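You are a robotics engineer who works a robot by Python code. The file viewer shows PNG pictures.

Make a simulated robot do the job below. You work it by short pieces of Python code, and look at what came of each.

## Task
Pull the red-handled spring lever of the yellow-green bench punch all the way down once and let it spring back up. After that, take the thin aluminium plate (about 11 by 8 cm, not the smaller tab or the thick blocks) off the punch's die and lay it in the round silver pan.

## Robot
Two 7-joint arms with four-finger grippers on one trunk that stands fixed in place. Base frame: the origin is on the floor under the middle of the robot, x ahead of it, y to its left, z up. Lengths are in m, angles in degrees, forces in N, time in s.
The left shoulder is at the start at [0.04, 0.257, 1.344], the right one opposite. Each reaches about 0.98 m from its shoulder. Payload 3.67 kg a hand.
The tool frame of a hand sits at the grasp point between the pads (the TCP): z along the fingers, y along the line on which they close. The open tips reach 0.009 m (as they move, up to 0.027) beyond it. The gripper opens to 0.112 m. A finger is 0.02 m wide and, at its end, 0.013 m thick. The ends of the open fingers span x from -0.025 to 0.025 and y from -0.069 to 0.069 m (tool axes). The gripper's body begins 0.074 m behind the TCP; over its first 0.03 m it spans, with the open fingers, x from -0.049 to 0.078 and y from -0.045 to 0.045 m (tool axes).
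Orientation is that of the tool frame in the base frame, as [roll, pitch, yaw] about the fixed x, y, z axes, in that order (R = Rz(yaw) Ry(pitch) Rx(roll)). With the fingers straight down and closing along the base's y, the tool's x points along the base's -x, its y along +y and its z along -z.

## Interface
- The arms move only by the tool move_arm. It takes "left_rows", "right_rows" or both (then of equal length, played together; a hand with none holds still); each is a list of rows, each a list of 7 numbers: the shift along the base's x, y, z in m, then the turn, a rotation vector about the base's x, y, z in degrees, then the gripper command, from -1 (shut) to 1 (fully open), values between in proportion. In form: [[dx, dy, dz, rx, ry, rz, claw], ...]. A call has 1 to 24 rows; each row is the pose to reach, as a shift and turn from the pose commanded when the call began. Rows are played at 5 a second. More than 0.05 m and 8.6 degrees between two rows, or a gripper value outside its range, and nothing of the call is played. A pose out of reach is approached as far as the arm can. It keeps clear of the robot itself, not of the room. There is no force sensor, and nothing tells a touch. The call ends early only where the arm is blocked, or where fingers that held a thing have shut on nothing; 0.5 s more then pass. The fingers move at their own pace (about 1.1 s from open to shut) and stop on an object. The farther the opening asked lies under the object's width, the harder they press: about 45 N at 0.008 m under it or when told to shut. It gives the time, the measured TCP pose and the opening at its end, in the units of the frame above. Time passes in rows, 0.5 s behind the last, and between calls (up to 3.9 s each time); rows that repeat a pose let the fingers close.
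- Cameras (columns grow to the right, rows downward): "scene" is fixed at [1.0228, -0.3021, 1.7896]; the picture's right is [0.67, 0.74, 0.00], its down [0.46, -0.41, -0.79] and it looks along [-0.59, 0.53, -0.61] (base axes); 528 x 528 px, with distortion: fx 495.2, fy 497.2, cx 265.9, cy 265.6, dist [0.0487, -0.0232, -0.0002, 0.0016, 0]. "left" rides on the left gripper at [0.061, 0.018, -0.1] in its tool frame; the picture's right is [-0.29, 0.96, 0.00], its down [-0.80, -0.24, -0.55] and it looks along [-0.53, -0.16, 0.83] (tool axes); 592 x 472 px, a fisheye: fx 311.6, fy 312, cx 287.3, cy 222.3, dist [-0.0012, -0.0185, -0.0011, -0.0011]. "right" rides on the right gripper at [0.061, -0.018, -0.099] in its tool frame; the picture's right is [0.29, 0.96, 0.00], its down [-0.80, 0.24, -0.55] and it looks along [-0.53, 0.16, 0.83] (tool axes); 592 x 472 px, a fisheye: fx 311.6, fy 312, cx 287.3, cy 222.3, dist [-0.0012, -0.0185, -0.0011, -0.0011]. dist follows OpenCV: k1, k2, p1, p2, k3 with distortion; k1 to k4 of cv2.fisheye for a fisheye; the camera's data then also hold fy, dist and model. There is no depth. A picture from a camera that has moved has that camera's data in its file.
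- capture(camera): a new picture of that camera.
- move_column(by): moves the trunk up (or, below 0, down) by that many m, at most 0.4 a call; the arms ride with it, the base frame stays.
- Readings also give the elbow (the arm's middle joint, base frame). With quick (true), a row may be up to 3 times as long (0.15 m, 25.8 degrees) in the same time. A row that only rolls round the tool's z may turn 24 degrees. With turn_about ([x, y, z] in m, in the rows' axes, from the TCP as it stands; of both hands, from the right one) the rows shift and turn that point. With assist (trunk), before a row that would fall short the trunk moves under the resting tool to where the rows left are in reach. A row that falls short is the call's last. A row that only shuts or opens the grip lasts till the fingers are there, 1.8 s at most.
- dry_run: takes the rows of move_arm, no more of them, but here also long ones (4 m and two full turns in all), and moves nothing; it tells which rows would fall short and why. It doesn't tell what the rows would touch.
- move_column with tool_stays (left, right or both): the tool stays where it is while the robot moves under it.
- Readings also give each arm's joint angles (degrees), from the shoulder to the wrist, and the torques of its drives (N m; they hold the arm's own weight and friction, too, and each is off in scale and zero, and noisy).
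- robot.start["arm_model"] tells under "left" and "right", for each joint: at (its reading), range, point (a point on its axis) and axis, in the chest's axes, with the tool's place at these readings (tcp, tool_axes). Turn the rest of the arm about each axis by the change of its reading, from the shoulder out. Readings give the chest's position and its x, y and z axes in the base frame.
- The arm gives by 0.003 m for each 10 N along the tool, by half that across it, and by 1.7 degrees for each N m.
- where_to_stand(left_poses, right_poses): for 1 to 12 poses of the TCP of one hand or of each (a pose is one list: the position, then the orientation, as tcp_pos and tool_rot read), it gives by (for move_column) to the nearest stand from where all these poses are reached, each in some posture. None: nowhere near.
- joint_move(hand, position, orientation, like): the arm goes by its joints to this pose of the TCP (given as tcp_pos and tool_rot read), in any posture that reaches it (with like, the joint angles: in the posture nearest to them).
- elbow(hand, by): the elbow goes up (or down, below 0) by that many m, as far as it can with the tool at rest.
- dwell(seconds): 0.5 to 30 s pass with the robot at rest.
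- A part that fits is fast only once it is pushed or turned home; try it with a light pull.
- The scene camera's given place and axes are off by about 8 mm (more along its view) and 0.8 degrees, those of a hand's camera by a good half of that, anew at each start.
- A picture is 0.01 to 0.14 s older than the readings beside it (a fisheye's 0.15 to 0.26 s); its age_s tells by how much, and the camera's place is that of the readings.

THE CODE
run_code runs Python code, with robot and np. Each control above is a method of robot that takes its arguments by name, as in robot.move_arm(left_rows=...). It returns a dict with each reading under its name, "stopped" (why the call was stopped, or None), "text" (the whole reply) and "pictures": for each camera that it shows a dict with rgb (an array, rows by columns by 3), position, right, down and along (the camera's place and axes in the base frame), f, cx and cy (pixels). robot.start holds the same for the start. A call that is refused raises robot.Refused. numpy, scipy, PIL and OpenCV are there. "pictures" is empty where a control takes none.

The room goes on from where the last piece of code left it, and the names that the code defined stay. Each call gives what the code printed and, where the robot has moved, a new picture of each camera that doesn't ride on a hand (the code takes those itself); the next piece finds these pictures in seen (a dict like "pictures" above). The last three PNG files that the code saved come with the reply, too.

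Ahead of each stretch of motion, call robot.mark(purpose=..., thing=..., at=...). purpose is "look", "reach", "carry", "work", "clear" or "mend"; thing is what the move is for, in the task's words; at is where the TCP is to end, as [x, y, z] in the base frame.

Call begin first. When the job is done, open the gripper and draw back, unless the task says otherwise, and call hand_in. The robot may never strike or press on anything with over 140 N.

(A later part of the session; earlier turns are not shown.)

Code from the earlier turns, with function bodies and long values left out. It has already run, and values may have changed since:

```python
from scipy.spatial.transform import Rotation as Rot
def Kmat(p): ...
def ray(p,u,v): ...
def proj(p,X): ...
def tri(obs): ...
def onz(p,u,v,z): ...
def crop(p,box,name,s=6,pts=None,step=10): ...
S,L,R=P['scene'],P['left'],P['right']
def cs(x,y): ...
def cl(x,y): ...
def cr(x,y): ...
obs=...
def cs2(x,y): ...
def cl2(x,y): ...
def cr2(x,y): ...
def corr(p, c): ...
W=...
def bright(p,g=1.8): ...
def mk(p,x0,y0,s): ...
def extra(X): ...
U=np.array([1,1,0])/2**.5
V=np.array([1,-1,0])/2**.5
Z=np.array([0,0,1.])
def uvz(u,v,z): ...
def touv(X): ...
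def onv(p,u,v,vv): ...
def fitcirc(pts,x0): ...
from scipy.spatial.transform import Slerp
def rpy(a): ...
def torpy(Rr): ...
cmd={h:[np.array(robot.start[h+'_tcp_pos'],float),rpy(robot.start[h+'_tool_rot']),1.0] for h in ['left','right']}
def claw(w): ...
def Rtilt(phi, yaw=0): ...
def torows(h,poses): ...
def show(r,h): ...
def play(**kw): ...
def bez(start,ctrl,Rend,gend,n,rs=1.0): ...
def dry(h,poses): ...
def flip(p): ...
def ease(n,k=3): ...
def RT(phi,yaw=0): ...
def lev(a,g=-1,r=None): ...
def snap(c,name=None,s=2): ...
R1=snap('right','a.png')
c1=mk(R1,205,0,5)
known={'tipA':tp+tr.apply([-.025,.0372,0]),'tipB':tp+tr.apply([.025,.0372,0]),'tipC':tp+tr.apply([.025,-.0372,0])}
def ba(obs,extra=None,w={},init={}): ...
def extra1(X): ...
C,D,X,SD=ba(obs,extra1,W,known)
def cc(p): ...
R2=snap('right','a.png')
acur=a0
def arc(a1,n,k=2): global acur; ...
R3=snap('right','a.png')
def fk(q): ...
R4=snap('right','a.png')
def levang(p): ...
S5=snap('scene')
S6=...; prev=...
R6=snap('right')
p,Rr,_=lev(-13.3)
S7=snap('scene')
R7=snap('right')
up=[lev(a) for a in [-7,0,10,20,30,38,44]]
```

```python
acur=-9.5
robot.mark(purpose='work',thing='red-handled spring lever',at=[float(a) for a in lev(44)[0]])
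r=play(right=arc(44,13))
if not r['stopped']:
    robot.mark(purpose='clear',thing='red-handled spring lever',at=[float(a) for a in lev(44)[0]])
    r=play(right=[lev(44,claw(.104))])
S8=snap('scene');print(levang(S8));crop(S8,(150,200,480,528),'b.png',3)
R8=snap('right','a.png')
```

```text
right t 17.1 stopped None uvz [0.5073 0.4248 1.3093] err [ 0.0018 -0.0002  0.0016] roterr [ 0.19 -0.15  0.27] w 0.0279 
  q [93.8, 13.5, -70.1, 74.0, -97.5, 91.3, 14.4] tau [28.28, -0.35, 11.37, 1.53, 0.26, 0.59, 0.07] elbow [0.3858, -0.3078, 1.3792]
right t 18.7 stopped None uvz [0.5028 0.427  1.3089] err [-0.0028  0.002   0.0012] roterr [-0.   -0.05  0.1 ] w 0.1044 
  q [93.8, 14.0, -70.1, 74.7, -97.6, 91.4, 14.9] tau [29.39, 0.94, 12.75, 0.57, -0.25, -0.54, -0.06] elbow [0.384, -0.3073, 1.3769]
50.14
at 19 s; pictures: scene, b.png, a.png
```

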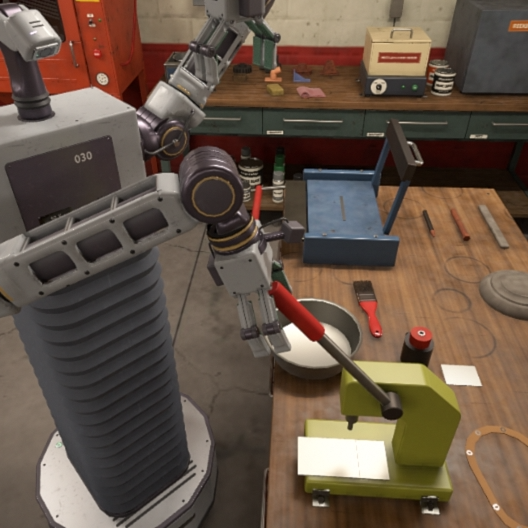

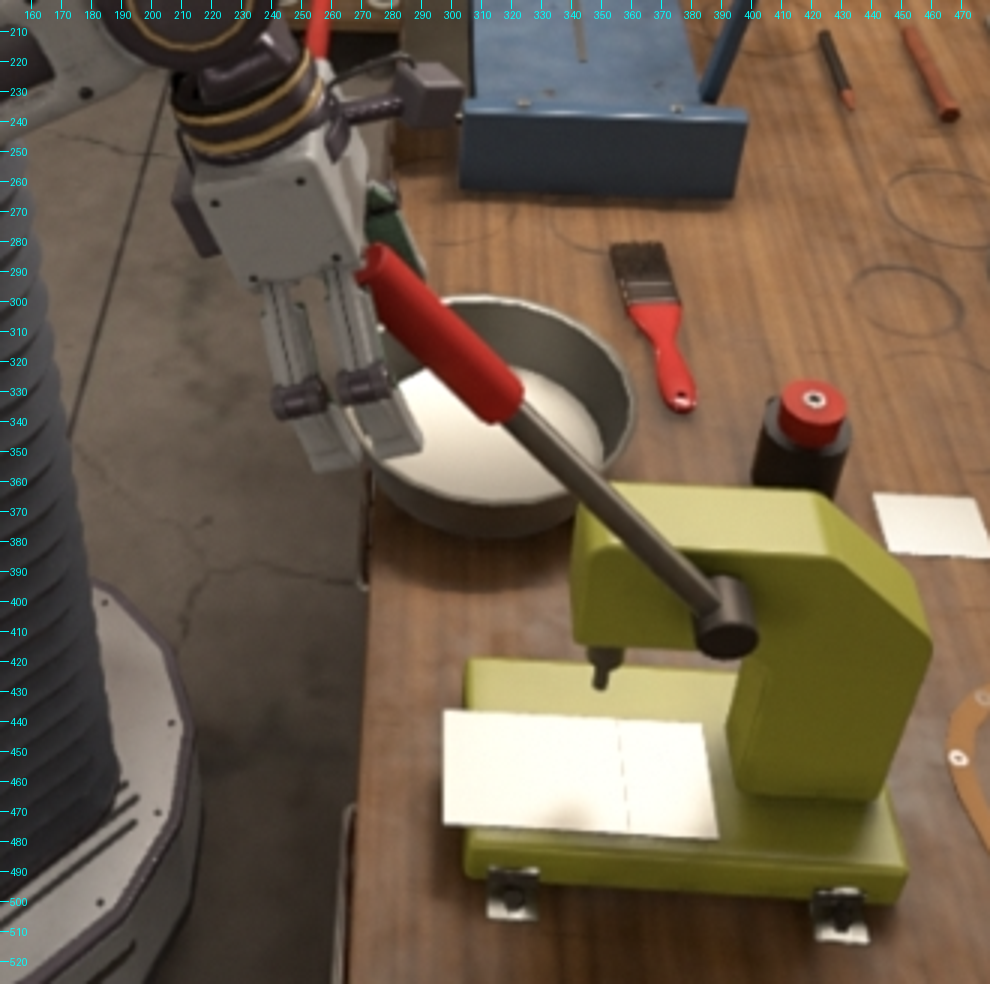

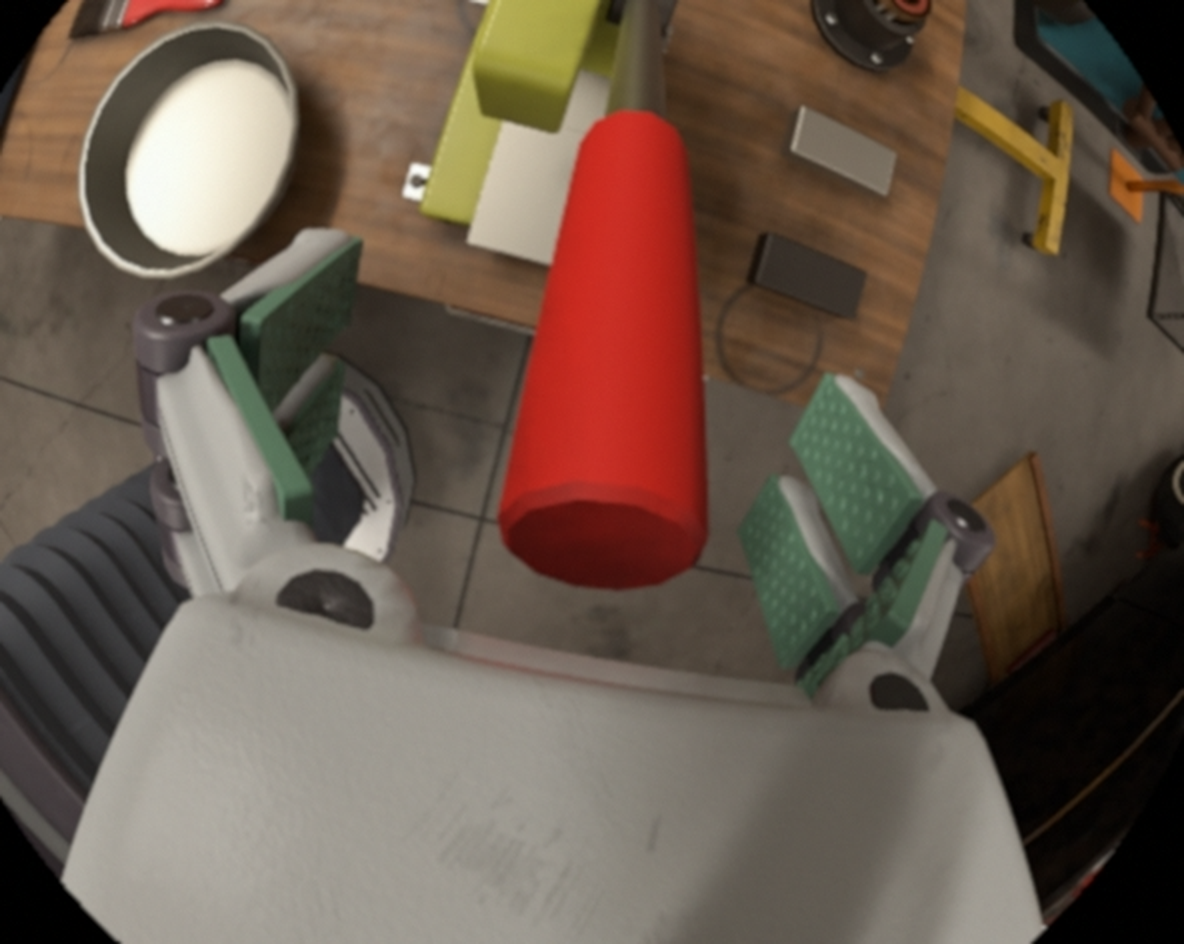

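```python
from scipy.interpolate import CubicSpline
def boxpts(lo,hi,d=.008):
    g=np.meshgrid(*[np.linspace(a,b,max(2,int((b-a)/d)+1)) for a,b in zip(lo,hi)]);return np.stack([x.ravel() for x in g],1)
HAND=np.vstack([boxpts([-.025,-.075,-.074],[.025,-.045,.015]),boxpts([-.025,.045,-.074],[.025,.075,.015]),boxpts([-.049,-.045,-.16],[.035,.045,-.074]),boxpts([.03,-.04,-.14],[.085,.0,-.085]),boxpts([-.05,-.06,-.27],[.05,.06,-.16])])
def dseg(Pp,a,b):
    t=np.clip((Pp-a)@(b-a)/((b-a)@(b-a)),0,1);return np.linalg.norm(Pp-a-t[:,None]*(b-a),axis=1)
def dbox(Q,lo,hi): return np.linalg.norm(np.maximum(0,np.maximum(np.array(lo)-Q,Q-np.array(hi))),axis=1)
UVZ=np.stack([U,V,Z],1)
def clear(p,Rr,H=None):
    Q=(Rr.apply(HAND if H is None else H)+p)@UVZ
    return np.round([dseg(Q,np.array([.505,.425,1.353]),np.array([.698,.425,1.124])).min()-.015,dbox(Q,[.618,.35,1.03],[.82,.41,1.155]).min()],3)
def spl(start,way,Rend,gend,n,k=3,rs=1.0):
    p0,R0,g0=start;pts=np.array([p0]+list(way));t=np.r_[0,np.cumsum(np.linalg.norm(np.diff(pts,axis=0),axis=1))];t/=t[-1]
    cs_=CubicSpline(t,pts,bc_type='natural');sl=Slerp([0,1],Rot.concatenate([R0,Rend]))
    return [(cs_(min(s,1)),sl(min(1,s/rs)),g0+(gend-g0)*min(1,s/rs)) for s in ease(n,k)]
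ps=spl(cmd['right'],[uvz(.425,.422,1.29),uvz(.405,.412,1.20),uvz(.495,.397,1.0)],RT(25),claw(.104),16)
for p in ps: print(touv(p[0]),clear(*p[:2]))
print(dry('right',ps))
```

```text
[0.4998 0.4249 1.3075] [0.018 0.172]
[0.4827 0.4246 1.3069] [0.024 0.181]
[0.4559 0.4239 1.3039] [0.039 0.196]
[0.4295 0.4225 1.2936] [0.042 0.208]
[0.4127 0.4199 1.2725] [0.039 0.209]
[0.4051 0.4165 1.2427] [0.038 0.202]
[0.4043 0.4129 1.209 ] [0.049 0.191]
[0.4082 0.4097 1.1761] [0.059 0.182]
[0.4156 0.4069 1.1454] [0.067 0.174]
[0.426  0.4045 1.1164] [0.078 0.163]
[0.4388 0.4025 1.089 ] [0.087 0.143]
[0.4535 0.4008 1.0627] [0.094 0.123]
[0.4696 0.3992 1.0373] [0.098 0.106]
[0.4836 0.398  1.0165] [0.098 0.093]
[0.4921 0.3972 1.0041] [0.101 0.085]
[0.495 0.397 1.   ] [0.101 0.082]
every row is in reach
at 19 s; pictures: scene
```

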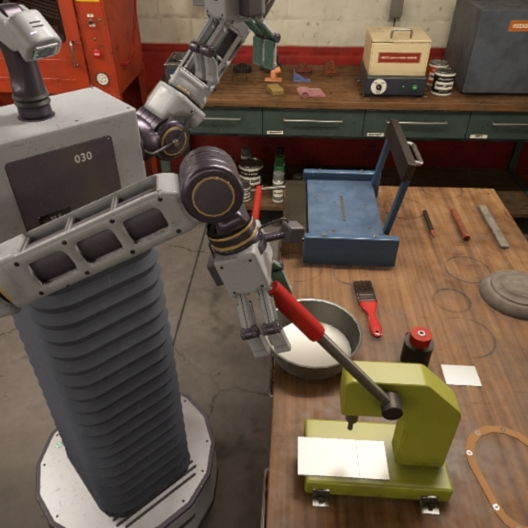

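```python
robot.mark(purpose='reach',thing='thin aluminium plate',at=[float(a) for a in uvz(.545,.397,.93)])
r=play(right=ps)
R9=snap('right','a.png');r9=r
ks=['pl_front_far','pl_front_near','seam_far','bolt1','base_far_front']
crop(R9,(130,0,430,200),'c.png',4,proj(cc(R9),[X[k] for k in ks]))
S9=snap('scene');print(levang(S9));crop(S9,(150,280,480,528),'b.png',4)
```

```text
right t 22.2 stopped None uvz [0.4919 0.3978 0.9995] err [-0.0031  0.0008 -0.0005] roterr [-0.36 -0.3   0.13] w 0.1044 
  q [69.0, 20.1, -82.6, 85.9, -119.0, 65.3, 21.6] tau [27.24, -0.88, 13.24, 3.35, -0.44, -0.88, 0.05] elbow [0.3583, -0.3462, 1.2245]
50.11
at 22 s; pictures: scene, a.png, c.png, b.png
```

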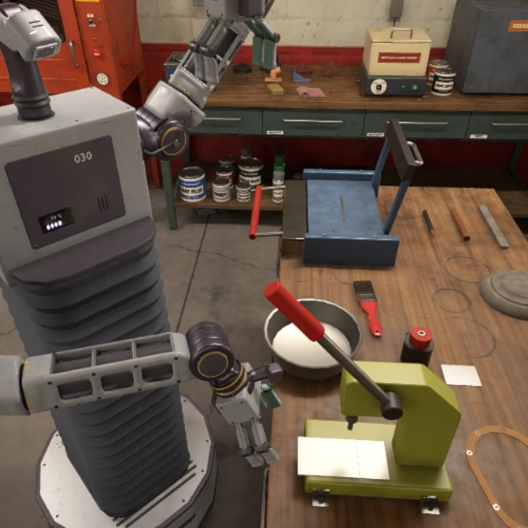

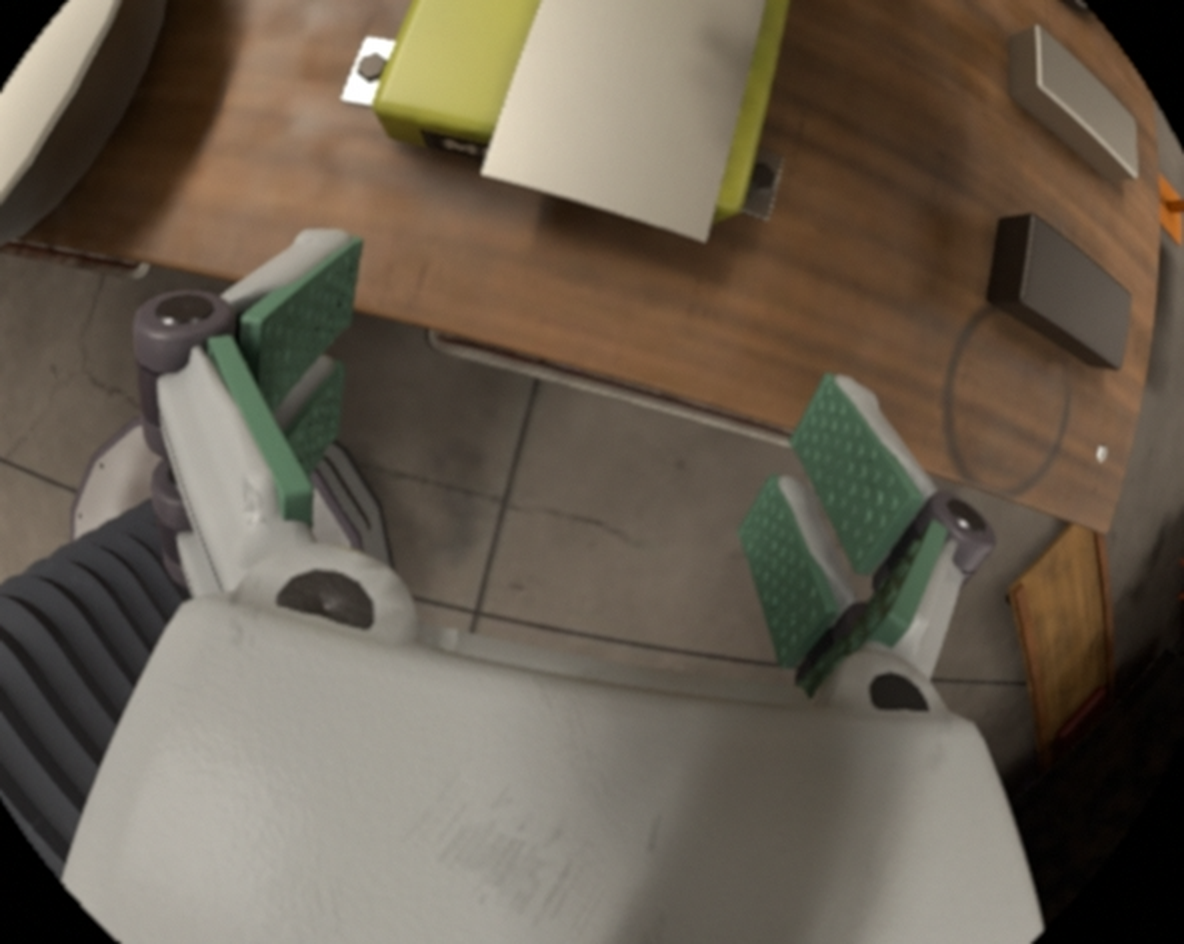

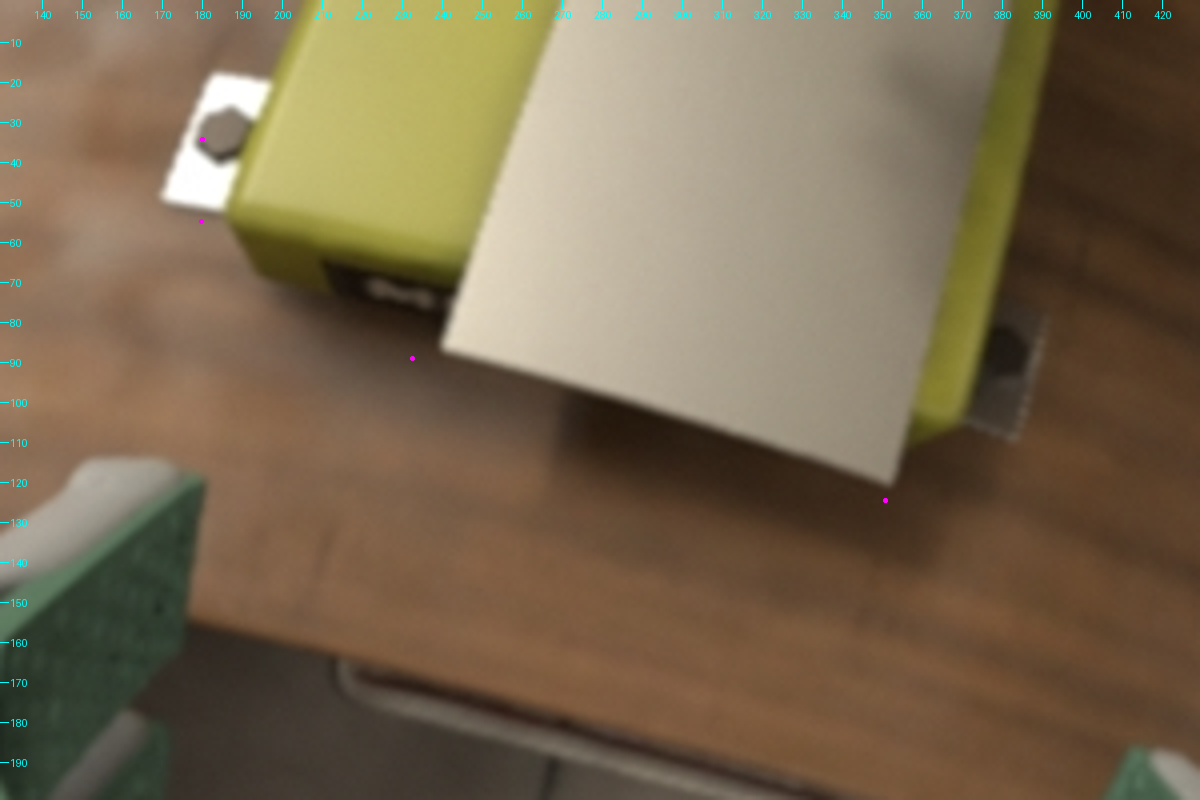

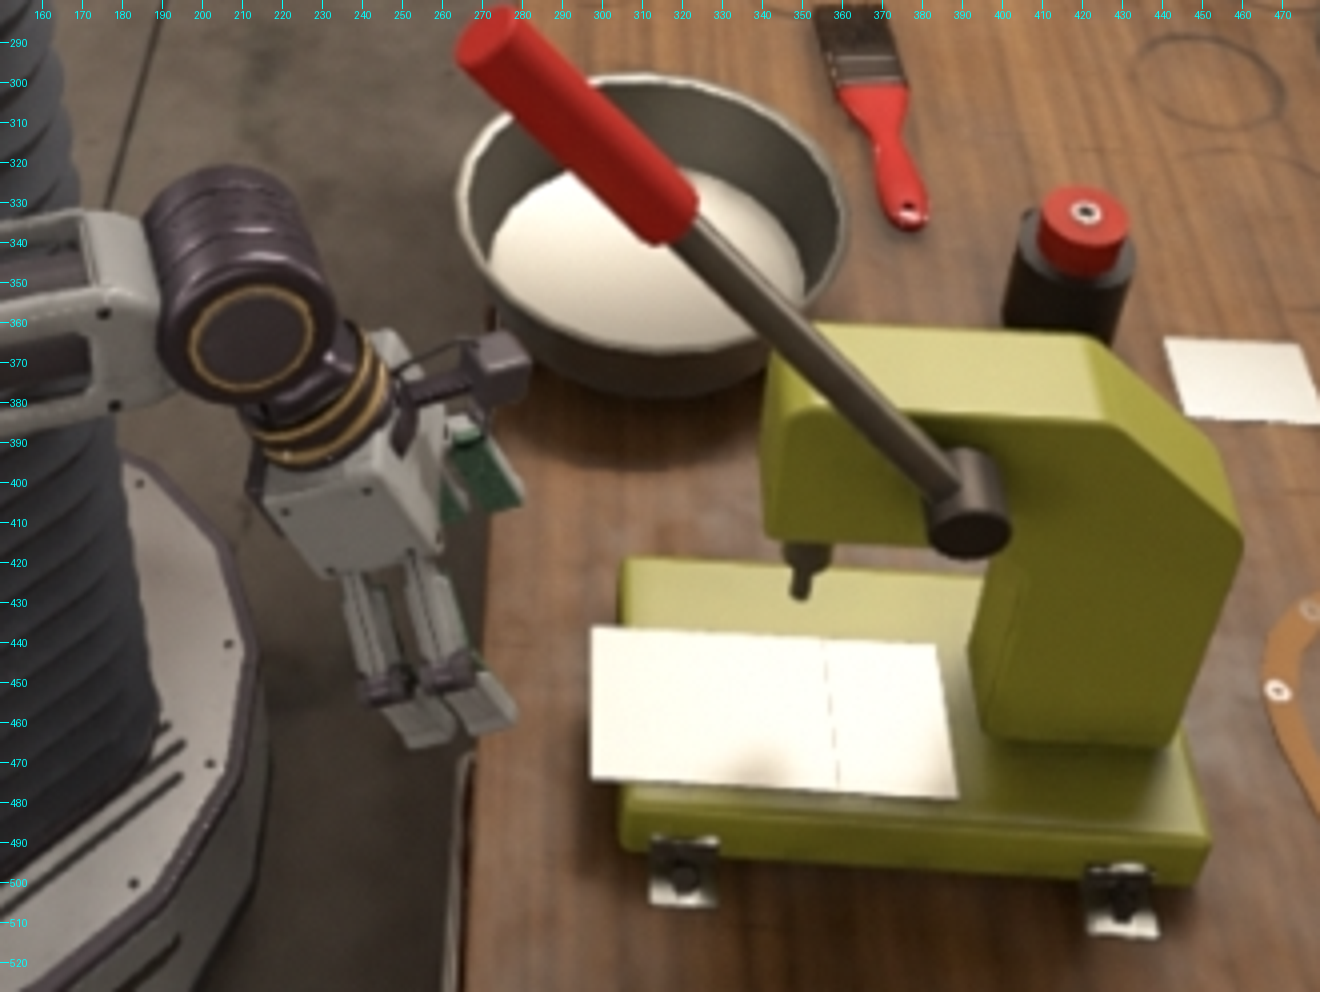

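```python
crop(bright(R9,1.5),(160,10,270,100),'a.png',10)
crop(bright(R9,2),(320,50,410,135),'b.png',10)
crop(bright(S9,1.5),(285,410,400,515),'c.png',10)
```

```text
at 22 s; pictures: a.png, b.png, c.png
```

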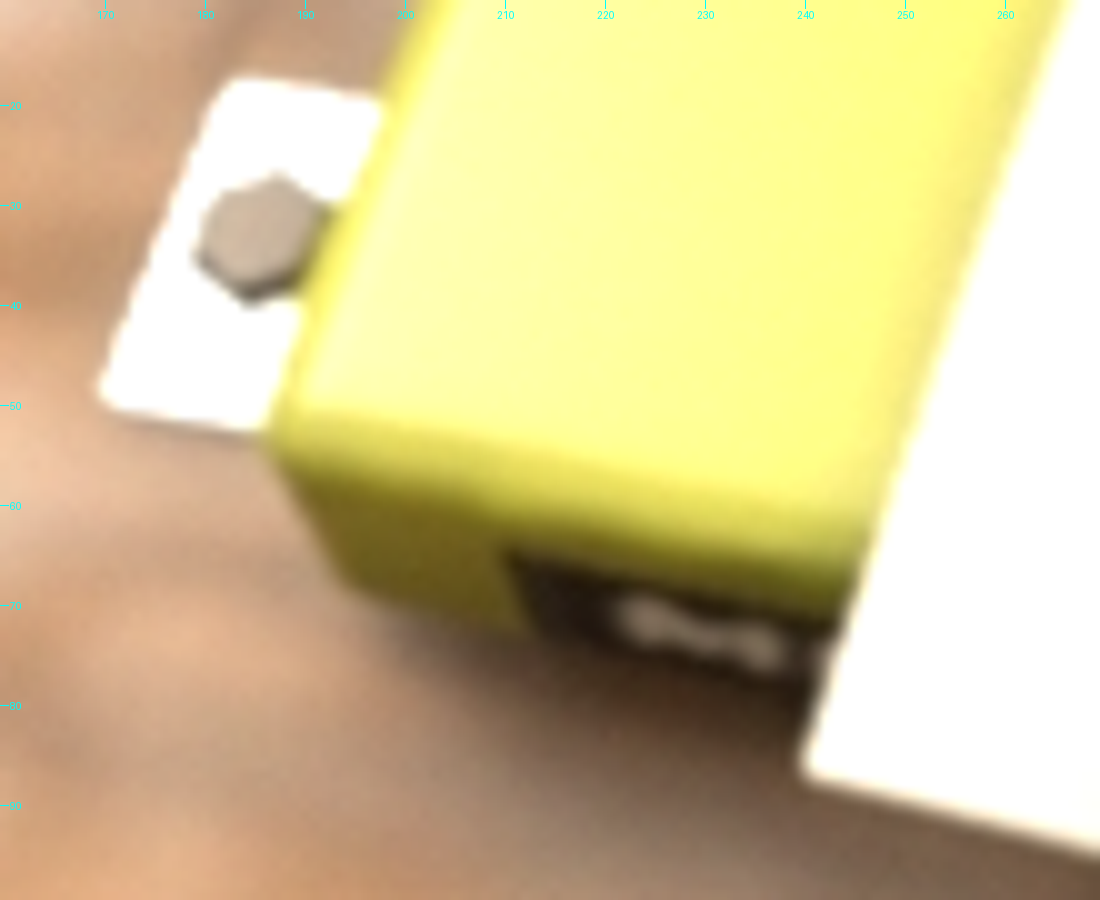

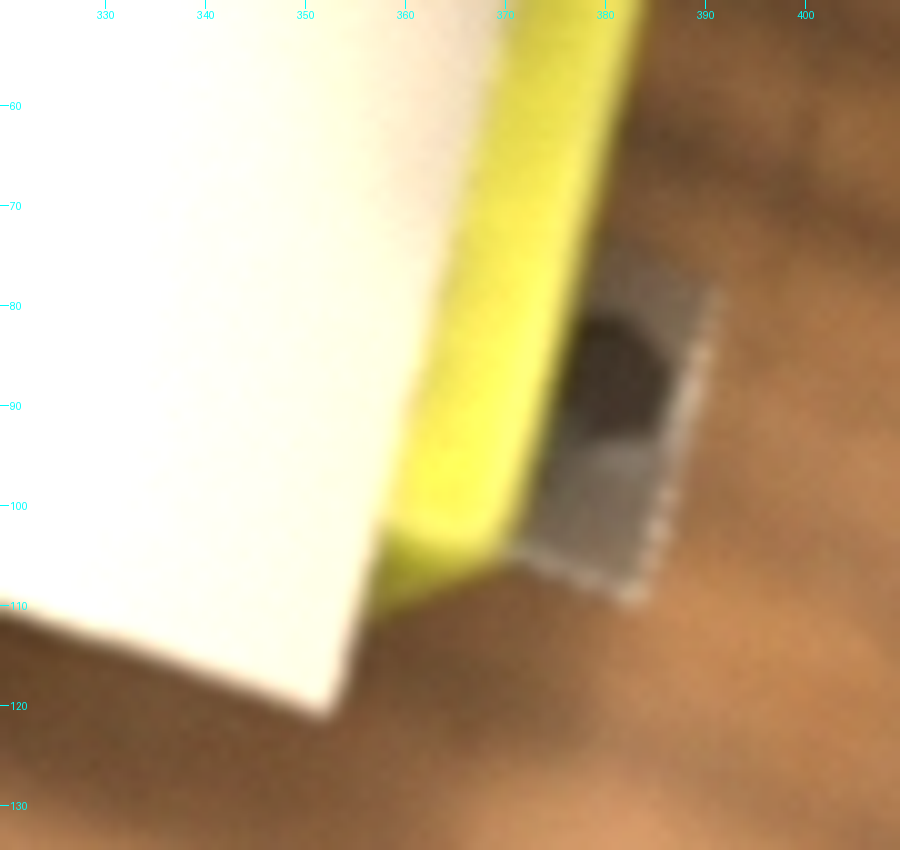

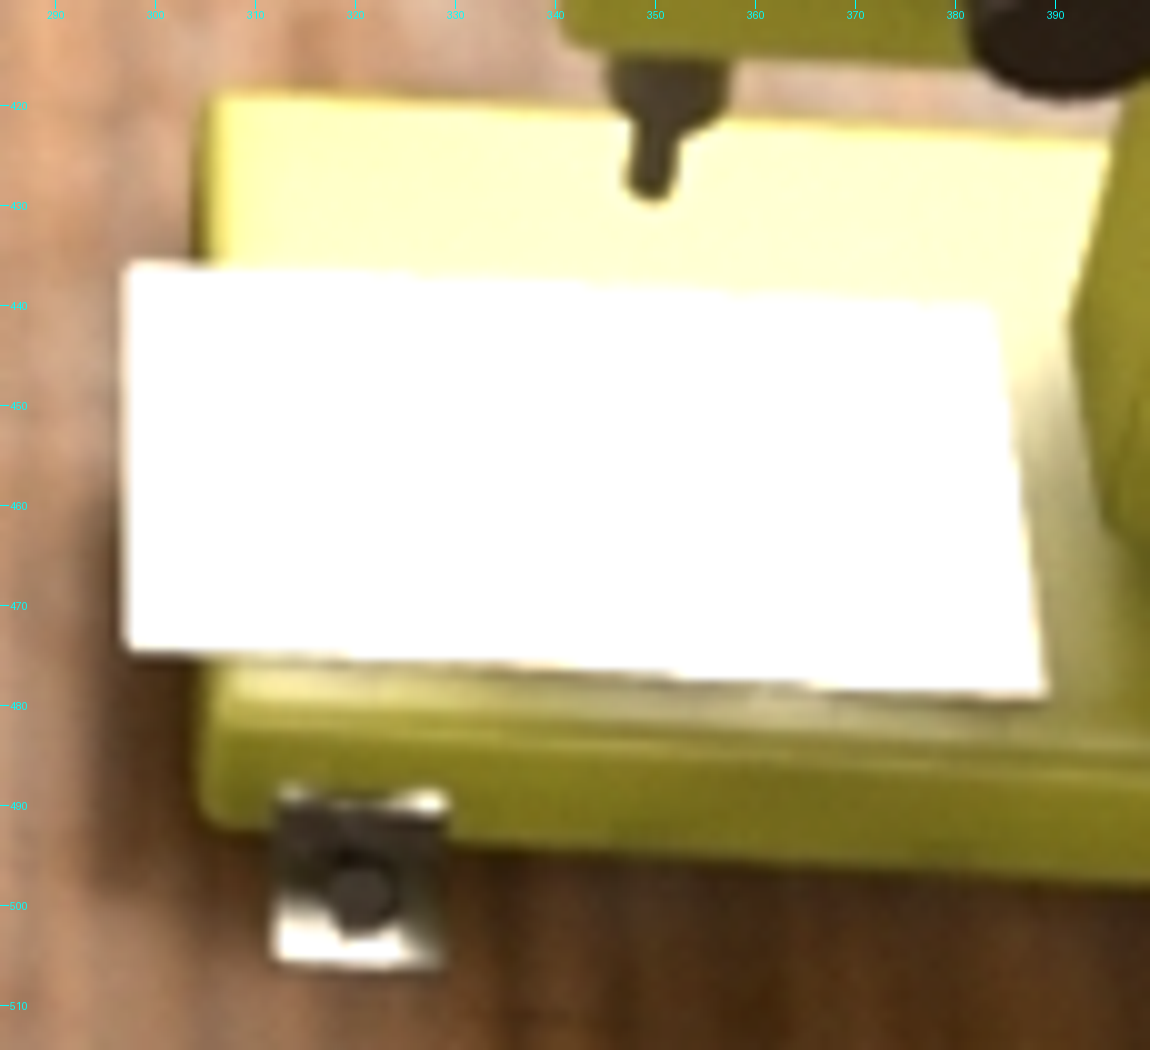

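```python
crop(bright(R8,1.2),(190,20,460,210),'d.png',5)
crop(bright(R2,1.2),(195,10,470,200),'e.png',5)
crop(bright(R9,1.2),(340,0,592,310),'f.png',4)
```

```text
at 22 s; pictures: d.png, e.png, f.png
```

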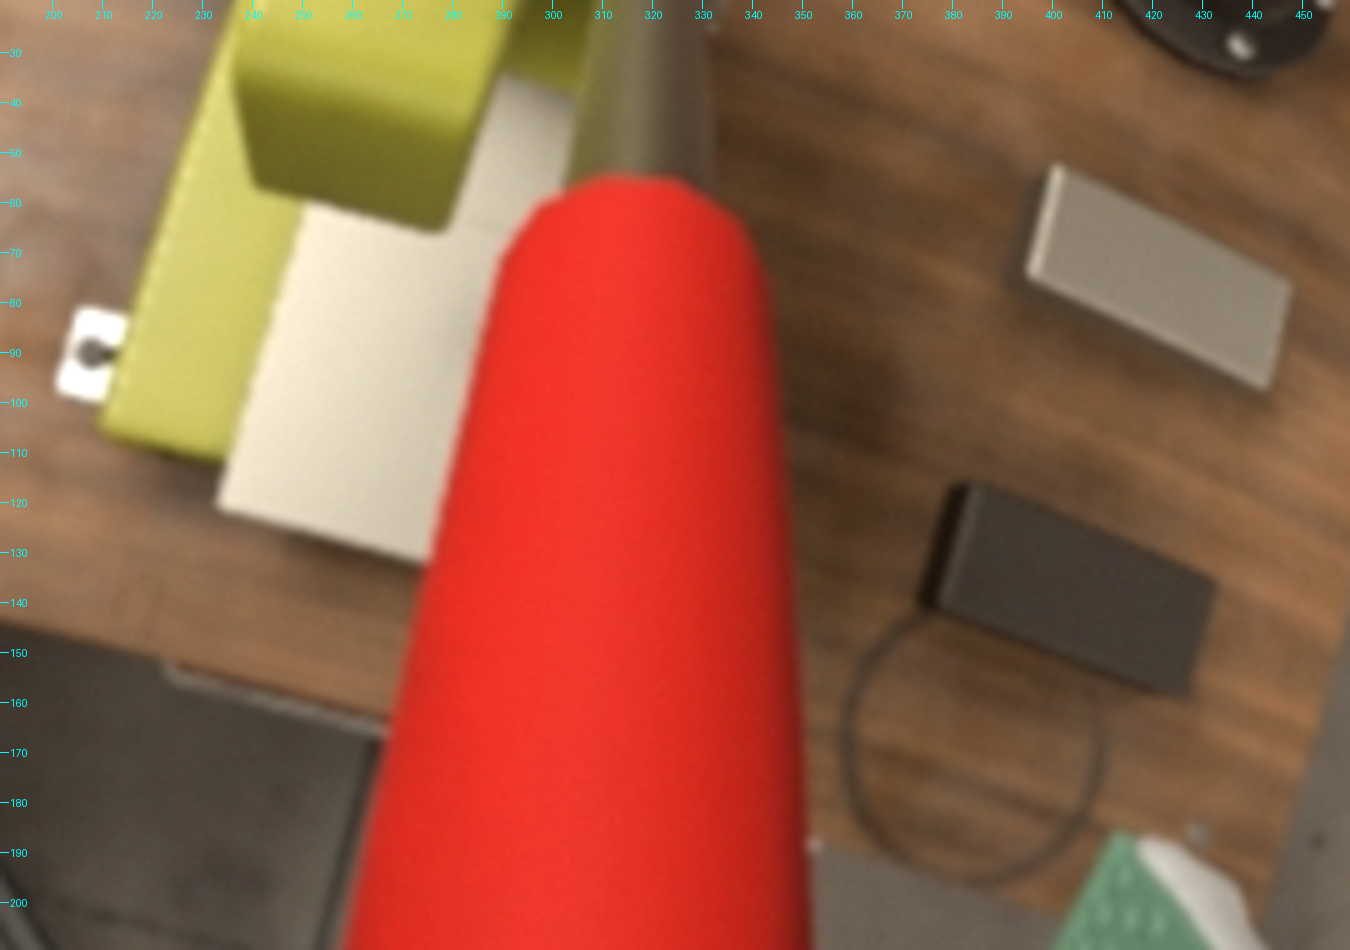

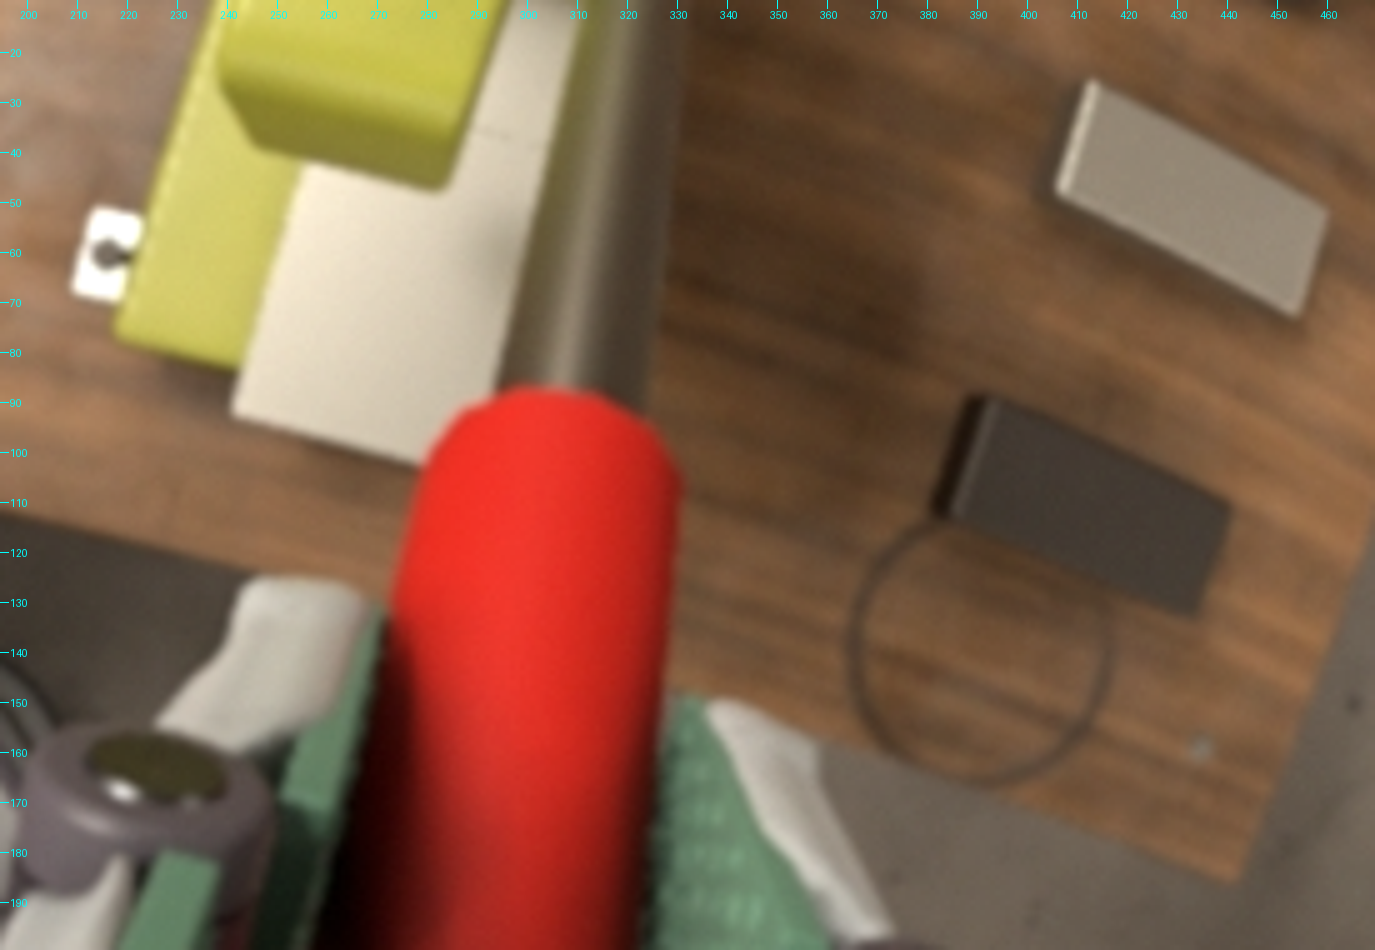

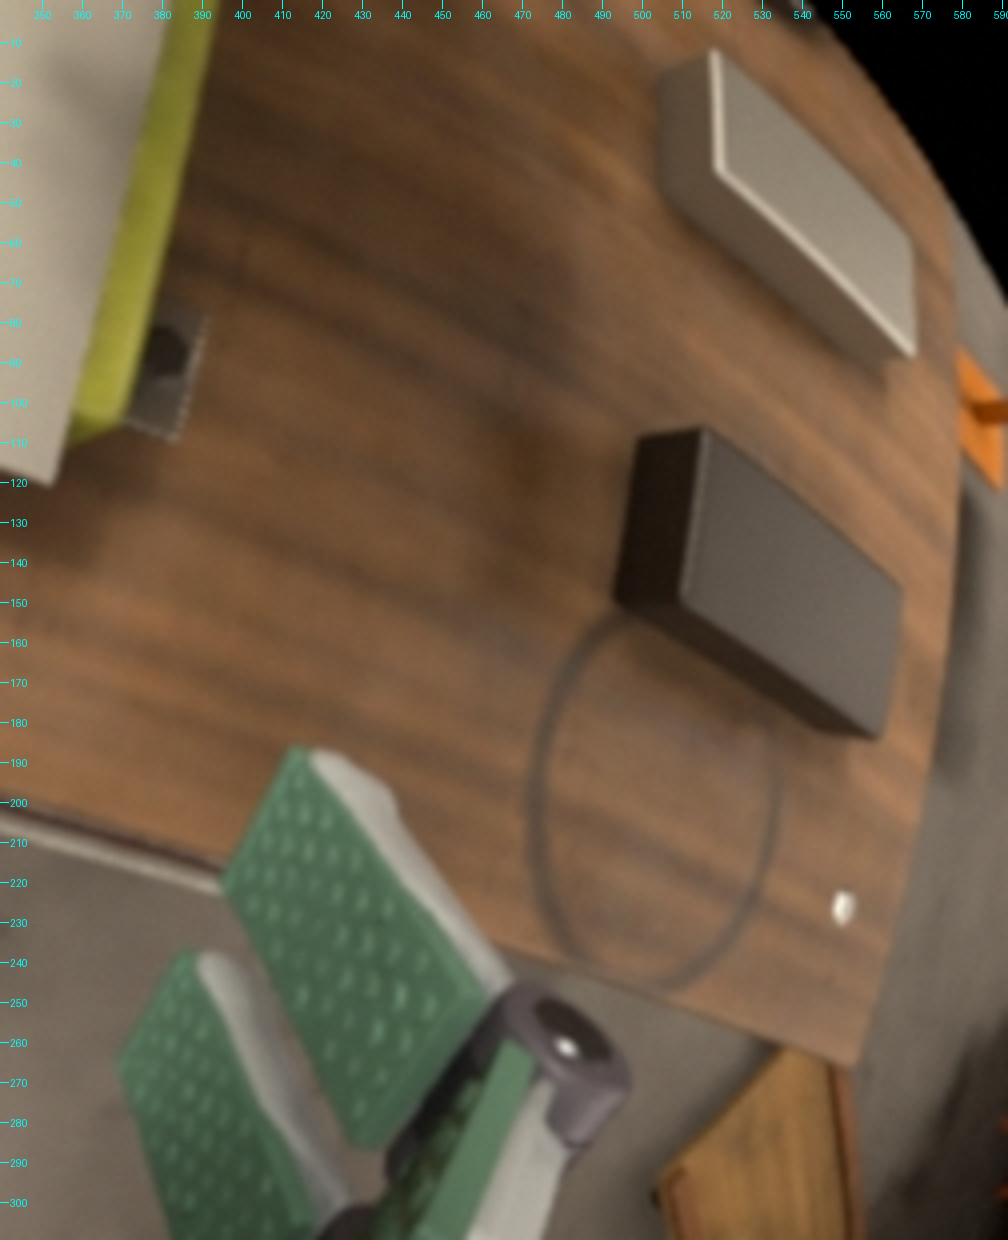

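```python
a9,b9,f9=mk(R9,160,10,10),mk(R9,320,50,10),mk(R9,340,0,4);s9=mk(S,285,410,10)
c8,c2=mk(R8,190,20,5),mk(R2,195,10,5);c3,c4=mk(R3,165,20,7),mk(R4,140,45,7)
F9,F8,F3,F4=[mk(p,0,0,2) for p in (R9,R8,R3,R4)]
o={k:list(v) for k,v in obs.items() if not k.startswith('head') and k not in['redbar','bluebolt2','slot2b','handle_base']}
o['pl_front_far']+=[a9(799,775),c8(215,506),c2(230,413)]
o['pl_front_near']+=[b9(332,720)]
o['bolt1']+=[a9(262,232),c8(91,352),c2(107,254),c3(134,826),c4(151,868)]
o['bolt2']+=[c3(408,178),c4(466,282)]
o['br1']=[a9(97,403),c8(54,393),c2(70,292),c3(67,893),c4(76,937),c1(85,314)]
o['br2']=[b9(643,607),s9(272,962)]
o['br3']=[b9(720,288),s9(442,968)]
o['bolt3']=[b9(615,365),s9(360,893)]
o['tscrew']+=[f9(843,907),c8(1198,831),c2(1200,747),F3(882,485),F4(923,562)]
o['tcorner']+=[f9(857,1068),c2(1237,885)]
o['blk1']+=[f9(916,358),c8(1268,391),c2(1299,318)]
o['blk3']+=[f9(714,48),c8(1055,163),c2(1091,78)]
o['f3']+=[F9(680,463),c8(1317,840),c2(1354,703)]
o['f1']+=[F9(477,612),F8(482,520)]
o['f2']+=[F9(516,586)]
o['base_far_front']+=[a9(280,440),c8(102,428),c2(117,333),c3(158,900),c4(183,893)]
o['base_near_front']=[b9(497,545),s9(210,722)]
W.update({'base_far_front':1.5,'base_near_front':1.5})
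C,D,X,SD=ba(o,extra1,W,known)
for c in C: print(c,np.round(C[c][:3],4),np.round(np.degrees(C[c][3:]),2))
for n,p in dict(L=L,R=R,R1=R1,R2=R2,R3=R3,R4=R4,R8=R8,R9=R9).items(): d=D[id(p)];print(n,np.round(d[:3],4),np.round(np.degrees(d[3:]),2))
for k in X: print(k,touv(X[k]),np.round(SD[k],4))
```

```text
cost 31020.197499550675 188
scene [ 0.0248 -0.0161  0.0395] [-0.61 -1.03 -1.25]
left [-0.0003 -0.0192  0.0314] [-3.01 -0.29 -1.01]
right [ 0.0262 -0.0091 -0.0081] [-0.92 -2.04 -1.63]
L [-0.     -0.0031  0.002 ] [-0.59 -0.06 -0.2 ]
R [ 0.0014 -0.0009  0.0078] [-1.16  0.08 -0.69]
R1 [-0.0322 -0.0004  0.0114] [0.08 3.53 0.86]
R2 [ 0.0373 -0.0004  0.0027] [-0.77 -5.47 -0.68]
R3 [-0.0004 -0.004  -0.0014] [ 0.5  -0.05 -0.23]
R4 [-0.0001 -0.0099 -0.0042] [ 0.85  0.04 -0.58]
R8 [ 0.024  -0.003   0.0082] [-0.43 -3.78 -0.14]
R9 [-0.0259  0.017  -0.0251] [0.77 5.24 1.13]
pl_front_far [0.5522 0.3655 0.9596] [0.0009 0.0008 0.0017]
pl_front_near [0.5542 0.4413 0.9602] [0.0011 0.0008 0.0018]
pl_back_far [0.71   0.3617 0.9597] [0.0014 0.0012 0.0019]
pl_back_near [0.7118 0.4357 0.961 ] [0.0014 0.0012 0.0019]
seam_far [0.6586 0.3633 0.9579] [0.0019 0.002  0.0034]
handle_end [0.5057 0.4183 1.3604] [0.0008 0.0007 0.0013]
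punch_tip [0.6415 0.3815 1.0179] [0.0012 0.0011 0.0019]
base_far_front [0.568  0.3256 0.9538] [0.0011 0.0014 0.0028]
base_far_back [0.8123 0.3166 0.9573] [0.0039 0.0022 0.0053]
bolt1 [0.5925 0.3097 0.9272] [0.001  0.001  0.0017]
bolt2 [0.7764 0.3033 0.9259] [0.0016 0.0017 0.0022]
brush_hole [0.7332 0.0484 0.9225] [0.0016 0.002  0.0028]
brush_c1 [ 0.6882 -0.1391  0.9151] [0.0018 0.0027 0.0034]
brush_c2 [ 0.7354 -0.1442  0.9169] [0.0019 0.0028 0.0034]
ring1 [ 0.9397 -0.0959  0.906 ] [0.0021 0.0031 0.0032]
ring2 [ 1.0073 -0.2299  0.9058] [0.0024 0.0037 0.0032]
bluebolt [ 0.7454 -0.2392  0.9979] [0.002  0.0034 0.0035]
redrod [ 1.0337 -0.3664  0.9163] [0.0026 0.0053 0.0043]
grey [ 1.1355 -0.3323  0.9159] [0.0027 0.0053 0.0041]
knob [0.8111 0.1166 0.9969] [0.0022 0.0029 0.0036]
f1 [-0.0224  0.5031  0.0147] [0.0024 0.0024 0.002 ]
f2 [0.0653 0.6039 0.0021] [0.0025 0.0025 0.002 ]
f3 [ 0.4339  1.0185 -0.0412] [0.0025 0.0024 0.002 ]
f4 [3.0200e-01 1.1076e+00 6.0000e-04] [0.0034 0.0033 0.002 ]
slot1 [0.2635 0.1262 0.3509] [0.002  0.0017 0.0053]
slot2 [0.2593 0.1012 0.351 ] [0.0022 0.0019 0.0059]
slot1b [0.1021 0.2908 0.3508] [0.0022 0.0019 0.0052]
screw [0.2448 0.2079 0.3507] [0.0024 0.0019 0.0059]
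tscrew [0.5461 0.7004 0.9565] [0.0013 0.0012 0.0016]
tcorner [0.5075 0.7399 0.9605] [0.0014 0.0015 0.0018]
blk1 [0.691  0.661  0.9885] [0.0015 0.0011 0.0017]
blk2 [0.7398 0.6709 0.9964] [0.0044 0.0014 0.0058]
blk3 [0.7358 0.5757 0.9781] [0.0014 0.0011 0.0017]
tipA [0.4873 0.4578 1.3876] [0.0011 0.0011 0.0017]
tipB [0.5362 0.4577 1.3963] [0.0012 0.0012 0.0018]
tipC [0.5349 0.3827 1.3962] [0.0008 0.0008 0.0017]
br1 [0.5768 0.3017 0.9252] [0.001  0.0011 0.0019]
br2 [0.5818 0.4758 0.927 ] [0.0012 0.0009 0.002 ]
br3 [0.6104 0.475  0.9285] [0.0013 0.0009 0.0019]
bolt3 [0.5973 0.4656 0.9336] [0.0012 0.0009 0.0019]
base_near_front [0.5707 0.4506 0.9574] [0.0018 0.0012 0.0033]
at 22 s; pictures: none, as the robot has not moved
```

```python
o['f3']=o['f3'][:4]
C,D,X,SD=ba(o,extra1,W,known)
for c in C: print(c,np.round(C[c][:3],4),np.round(np.degrees(C[c][3:]),2))
for n,p in dict(L=L,R=R,R1=R1,R2=R2,R3=R3,R4=R4,R8=R8,R9=R9).items(): d=D[id(p)];print(n,np.round(d[:3],4),np.round(np.degrees(d[3:]),2))
for k in X: print(k,touv(X[k]),np.round(SD[k],4),np.round(max(np.abs(proj(cc(p),X[k])[0]-[u,v]).max() for p,u,v in o[k]),1))
```

```text
cost 62.922185118562105 184
scene [ 0.0077 -0.0013 -0.0187] [ 0.65  0.17 -0.37]
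left [-0.0011 -0.0005  0.0084] [-0.61  0.11  0.12]
right [ 0.0011  0.0013 -0.0108] [-0.15 -0.18 -0.14]
L [-0.0002 -0.0001  0.0005] [-0.12  0.02  0.02]
R [ 0.0005  0.0003 -0.0003] [-0.09 -0.02 -0.  ]
R1 [ 0.0009 -0.0006  0.0001] [ 0.11 -0.02 -0.05]
R2 [-0.0001 -0.0005 -0.0001] [ 0.07 -0.01 -0.03]
R3 [ 0.0002 -0.0004  0.0005] [ 0.04  0.03 -0.05]
R4 [ 0.0001  0.0007 -0.    ] [-0.07  0.03  0.02]
R8 [-0.     -0.0008  0.0007] [ 0.11  0.01 -0.01]
R9 [-0.0014  0.0014 -0.0015] [-0.2  -0.05  0.09]
pl_front_far [0.5553 0.3571 0.9229] [0.001  0.0009 0.002 ] 0.4
pl_front_near [0.555  0.4372 0.9227] [0.0011 0.0009 0.002 ] 0.7
pl_back_far [0.7255 0.3569 0.9233] [0.0015 0.0013 0.0021] 0.3
pl_back_near [0.7254 0.4363 0.9231] [0.0015 0.0013 0.0021] 0.4
seam_far [0.6697 0.3575 0.9237] [0.002  0.0022 0.0037] 0.4
handle_end [0.5003 0.4243 1.3611] [0.0008 0.0007 0.0014] 0.6
punch_tip [0.65   0.3795 0.9894] [0.0013 0.0012 0.0021] 0.3
base_far_front [0.5726 0.3136 0.9176] [0.0012 0.0016 0.003 ] 0.8
base_far_back [0.8377 0.3122 0.9184] [0.0039 0.0025 0.0058] 0.3
bolt1 [0.6001 0.2966 0.8874] [0.001  0.0011 0.0018] 0.3
bolt2 [0.8003 0.2961 0.8868] [0.0017 0.0019 0.0025] 0.2
brush_hole [0.7584 0.0204 0.8957] [0.0017 0.0022 0.003 ] 0.3
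brush_c1 [ 0.7156 -0.1848  0.8923] [0.002  0.003  0.0037] 0.3
brush_c2 [ 0.7672 -0.1896  0.8939] [0.002  0.0032 0.0037] 0.3
ring1 [ 0.9876 -0.1339  0.8793] [0.0022 0.0035 0.0035] 0.3
ring2 [ 1.0682 -0.2817  0.8792] [0.0025 0.0043 0.0036] 0.7
bluebolt [ 0.7809 -0.2888  0.9855] [0.0022 0.0039 0.0038] 0.3
redrod [ 1.1012 -0.4303  0.8956] [0.0028 0.0061 0.0047] 0.3
grey [ 1.2108 -0.3904  0.8938] [0.0029 0.0061 0.0045] 0.9
knob [0.8404 0.0986 0.975 ] [0.0024 0.0032 0.004 ] 0.1
f1 [-0.0254  0.4662  0.    ] [0.0024 0.0023 0.002 ] 0.5
f2 [4.870e-02 5.285e-01 1.000e-04] [0.0025 0.0024 0.002 ] 0.4
f3 [ 0.3599  0.7729 -0.    ] [0.0023 0.0023 0.002 ] 0.4
f4 [ 2.7420e-01  1.0184e+00 -1.0000e-04] [0.0032 0.0032 0.002 ] 0.2
slot1 [0.2436 0.0633 0.2534] [0.0023 0.0019 0.006 ] 0.4
slot2 [0.2411 0.035  0.2533] [0.0025 0.0021 0.0068] 0.5
slot1b [0.0631 0.2438 0.2535] [0.0024 0.002  0.006 ] 0.1
screw [0.2211 0.1533 0.2506] [0.0027 0.002  0.0067] 0.1
tscrew [0.5497 0.756  0.8783] [0.0016 0.0014 0.002 ] 0.4
tcorner [0.5013 0.7988 0.8787] [0.0017 0.0018 0.0023] 0.7
blk1 [0.7257 0.7165 0.907 ] [0.0019 0.0013 0.0022] 0.7
blk2 [0.7676 0.7099 0.9216] [0.0051 0.0016 0.0069] 0.1
blk3 [0.7744 0.6063 0.9072] [0.0018 0.0012 0.0021] 0.5
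tipA [0.4843 0.4662 1.3893] [0.0012 0.0012 0.0017] 0.8
tipB [0.534  0.4663 1.3977] [0.0012 0.0013 0.0018] 0.3
tipC [0.535  0.3829 1.398 ] [0.0008 0.0008 0.0017] 0.3
br1 [0.5839 0.2867 0.883 ] [0.0011 0.0012 0.0021] 0.4
br2 [0.584  0.4733 0.8814] [0.0013 0.0009 0.0022] 0.1
br3 [0.615  0.4732 0.8824] [0.0014 0.001  0.0022] 0.2
bolt3 [0.601 0.463 0.889] [0.0013 0.0009 0.0022] 0.5
base_near_front [0.5726 0.4473 0.9173] [0.0019 0.0013 0.0038] 1.0
at 22 s; pictures: none, as the robot has not moved
```

```python
Sc=cc(S)
def tric(ob):
    x,e=tri([(cc(p),u,v) for p,u,v in ob]);return touv(x),e
print('head near front bottom',tric([cs(455,722),c8(445,235),c2(445,192),c3(803,340)]))
print('head far front bottom',tric([c8(252,186),c2(252,148),c3(483,260),cl(625,500)]))
def tool_pt(p,u,v,rr,axis,val):
    o_,d=ray(corr(p,C['right']),u,v);T=rpy(rr['right_tool_rot']).inv();o_=T.apply(o_-rr['right_tcp_pos']);d=T.apply(d);return np.round(o_+d*(val-o_[axis])/d[axis],4)
for xy in [(292,746),(221,878),(185,952),(117,1060)]:
    print(tool_pt(*f9(*xy),r9,1,.0522))
print(tool_pt(*F9(362,240),r9,1,-.0522),tool_pt(*F9(362,240),r9,0,.025))
crop(R8,(30,0,160,150),'a.png',7);crop(R3,(0,30,135,190),'b.png',7);crop(S5,(255,290,370,385),'c.png',9)
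```

```text
head near front bottom (array([0.6251, 0.4049, 1.0647]), [array([0.2, 0.6]), array([0.2, 0.2]), array([0.1, 0.8]), array([-1.1, -1.5])])
head far front bottom (array([0.6267, 0.3569, 1.0609]), [array([ 0.2, -0.3]), array([-0. , -1.2]), array([-0.2, -0.2]), array([-0.8, -0.3])])
[0.0258 0.0522 0.0099]
[0.0073 0.0522 0.01  ]
[-0.0032  0.0522  0.0089]
[-0.0222  0.0522  0.01  ]
[ 0.0242 -0.0522  0.0141] [ 0.025  -0.0515  0.0117]
at 22 s; pictures: a.png, b.png, c.png
```

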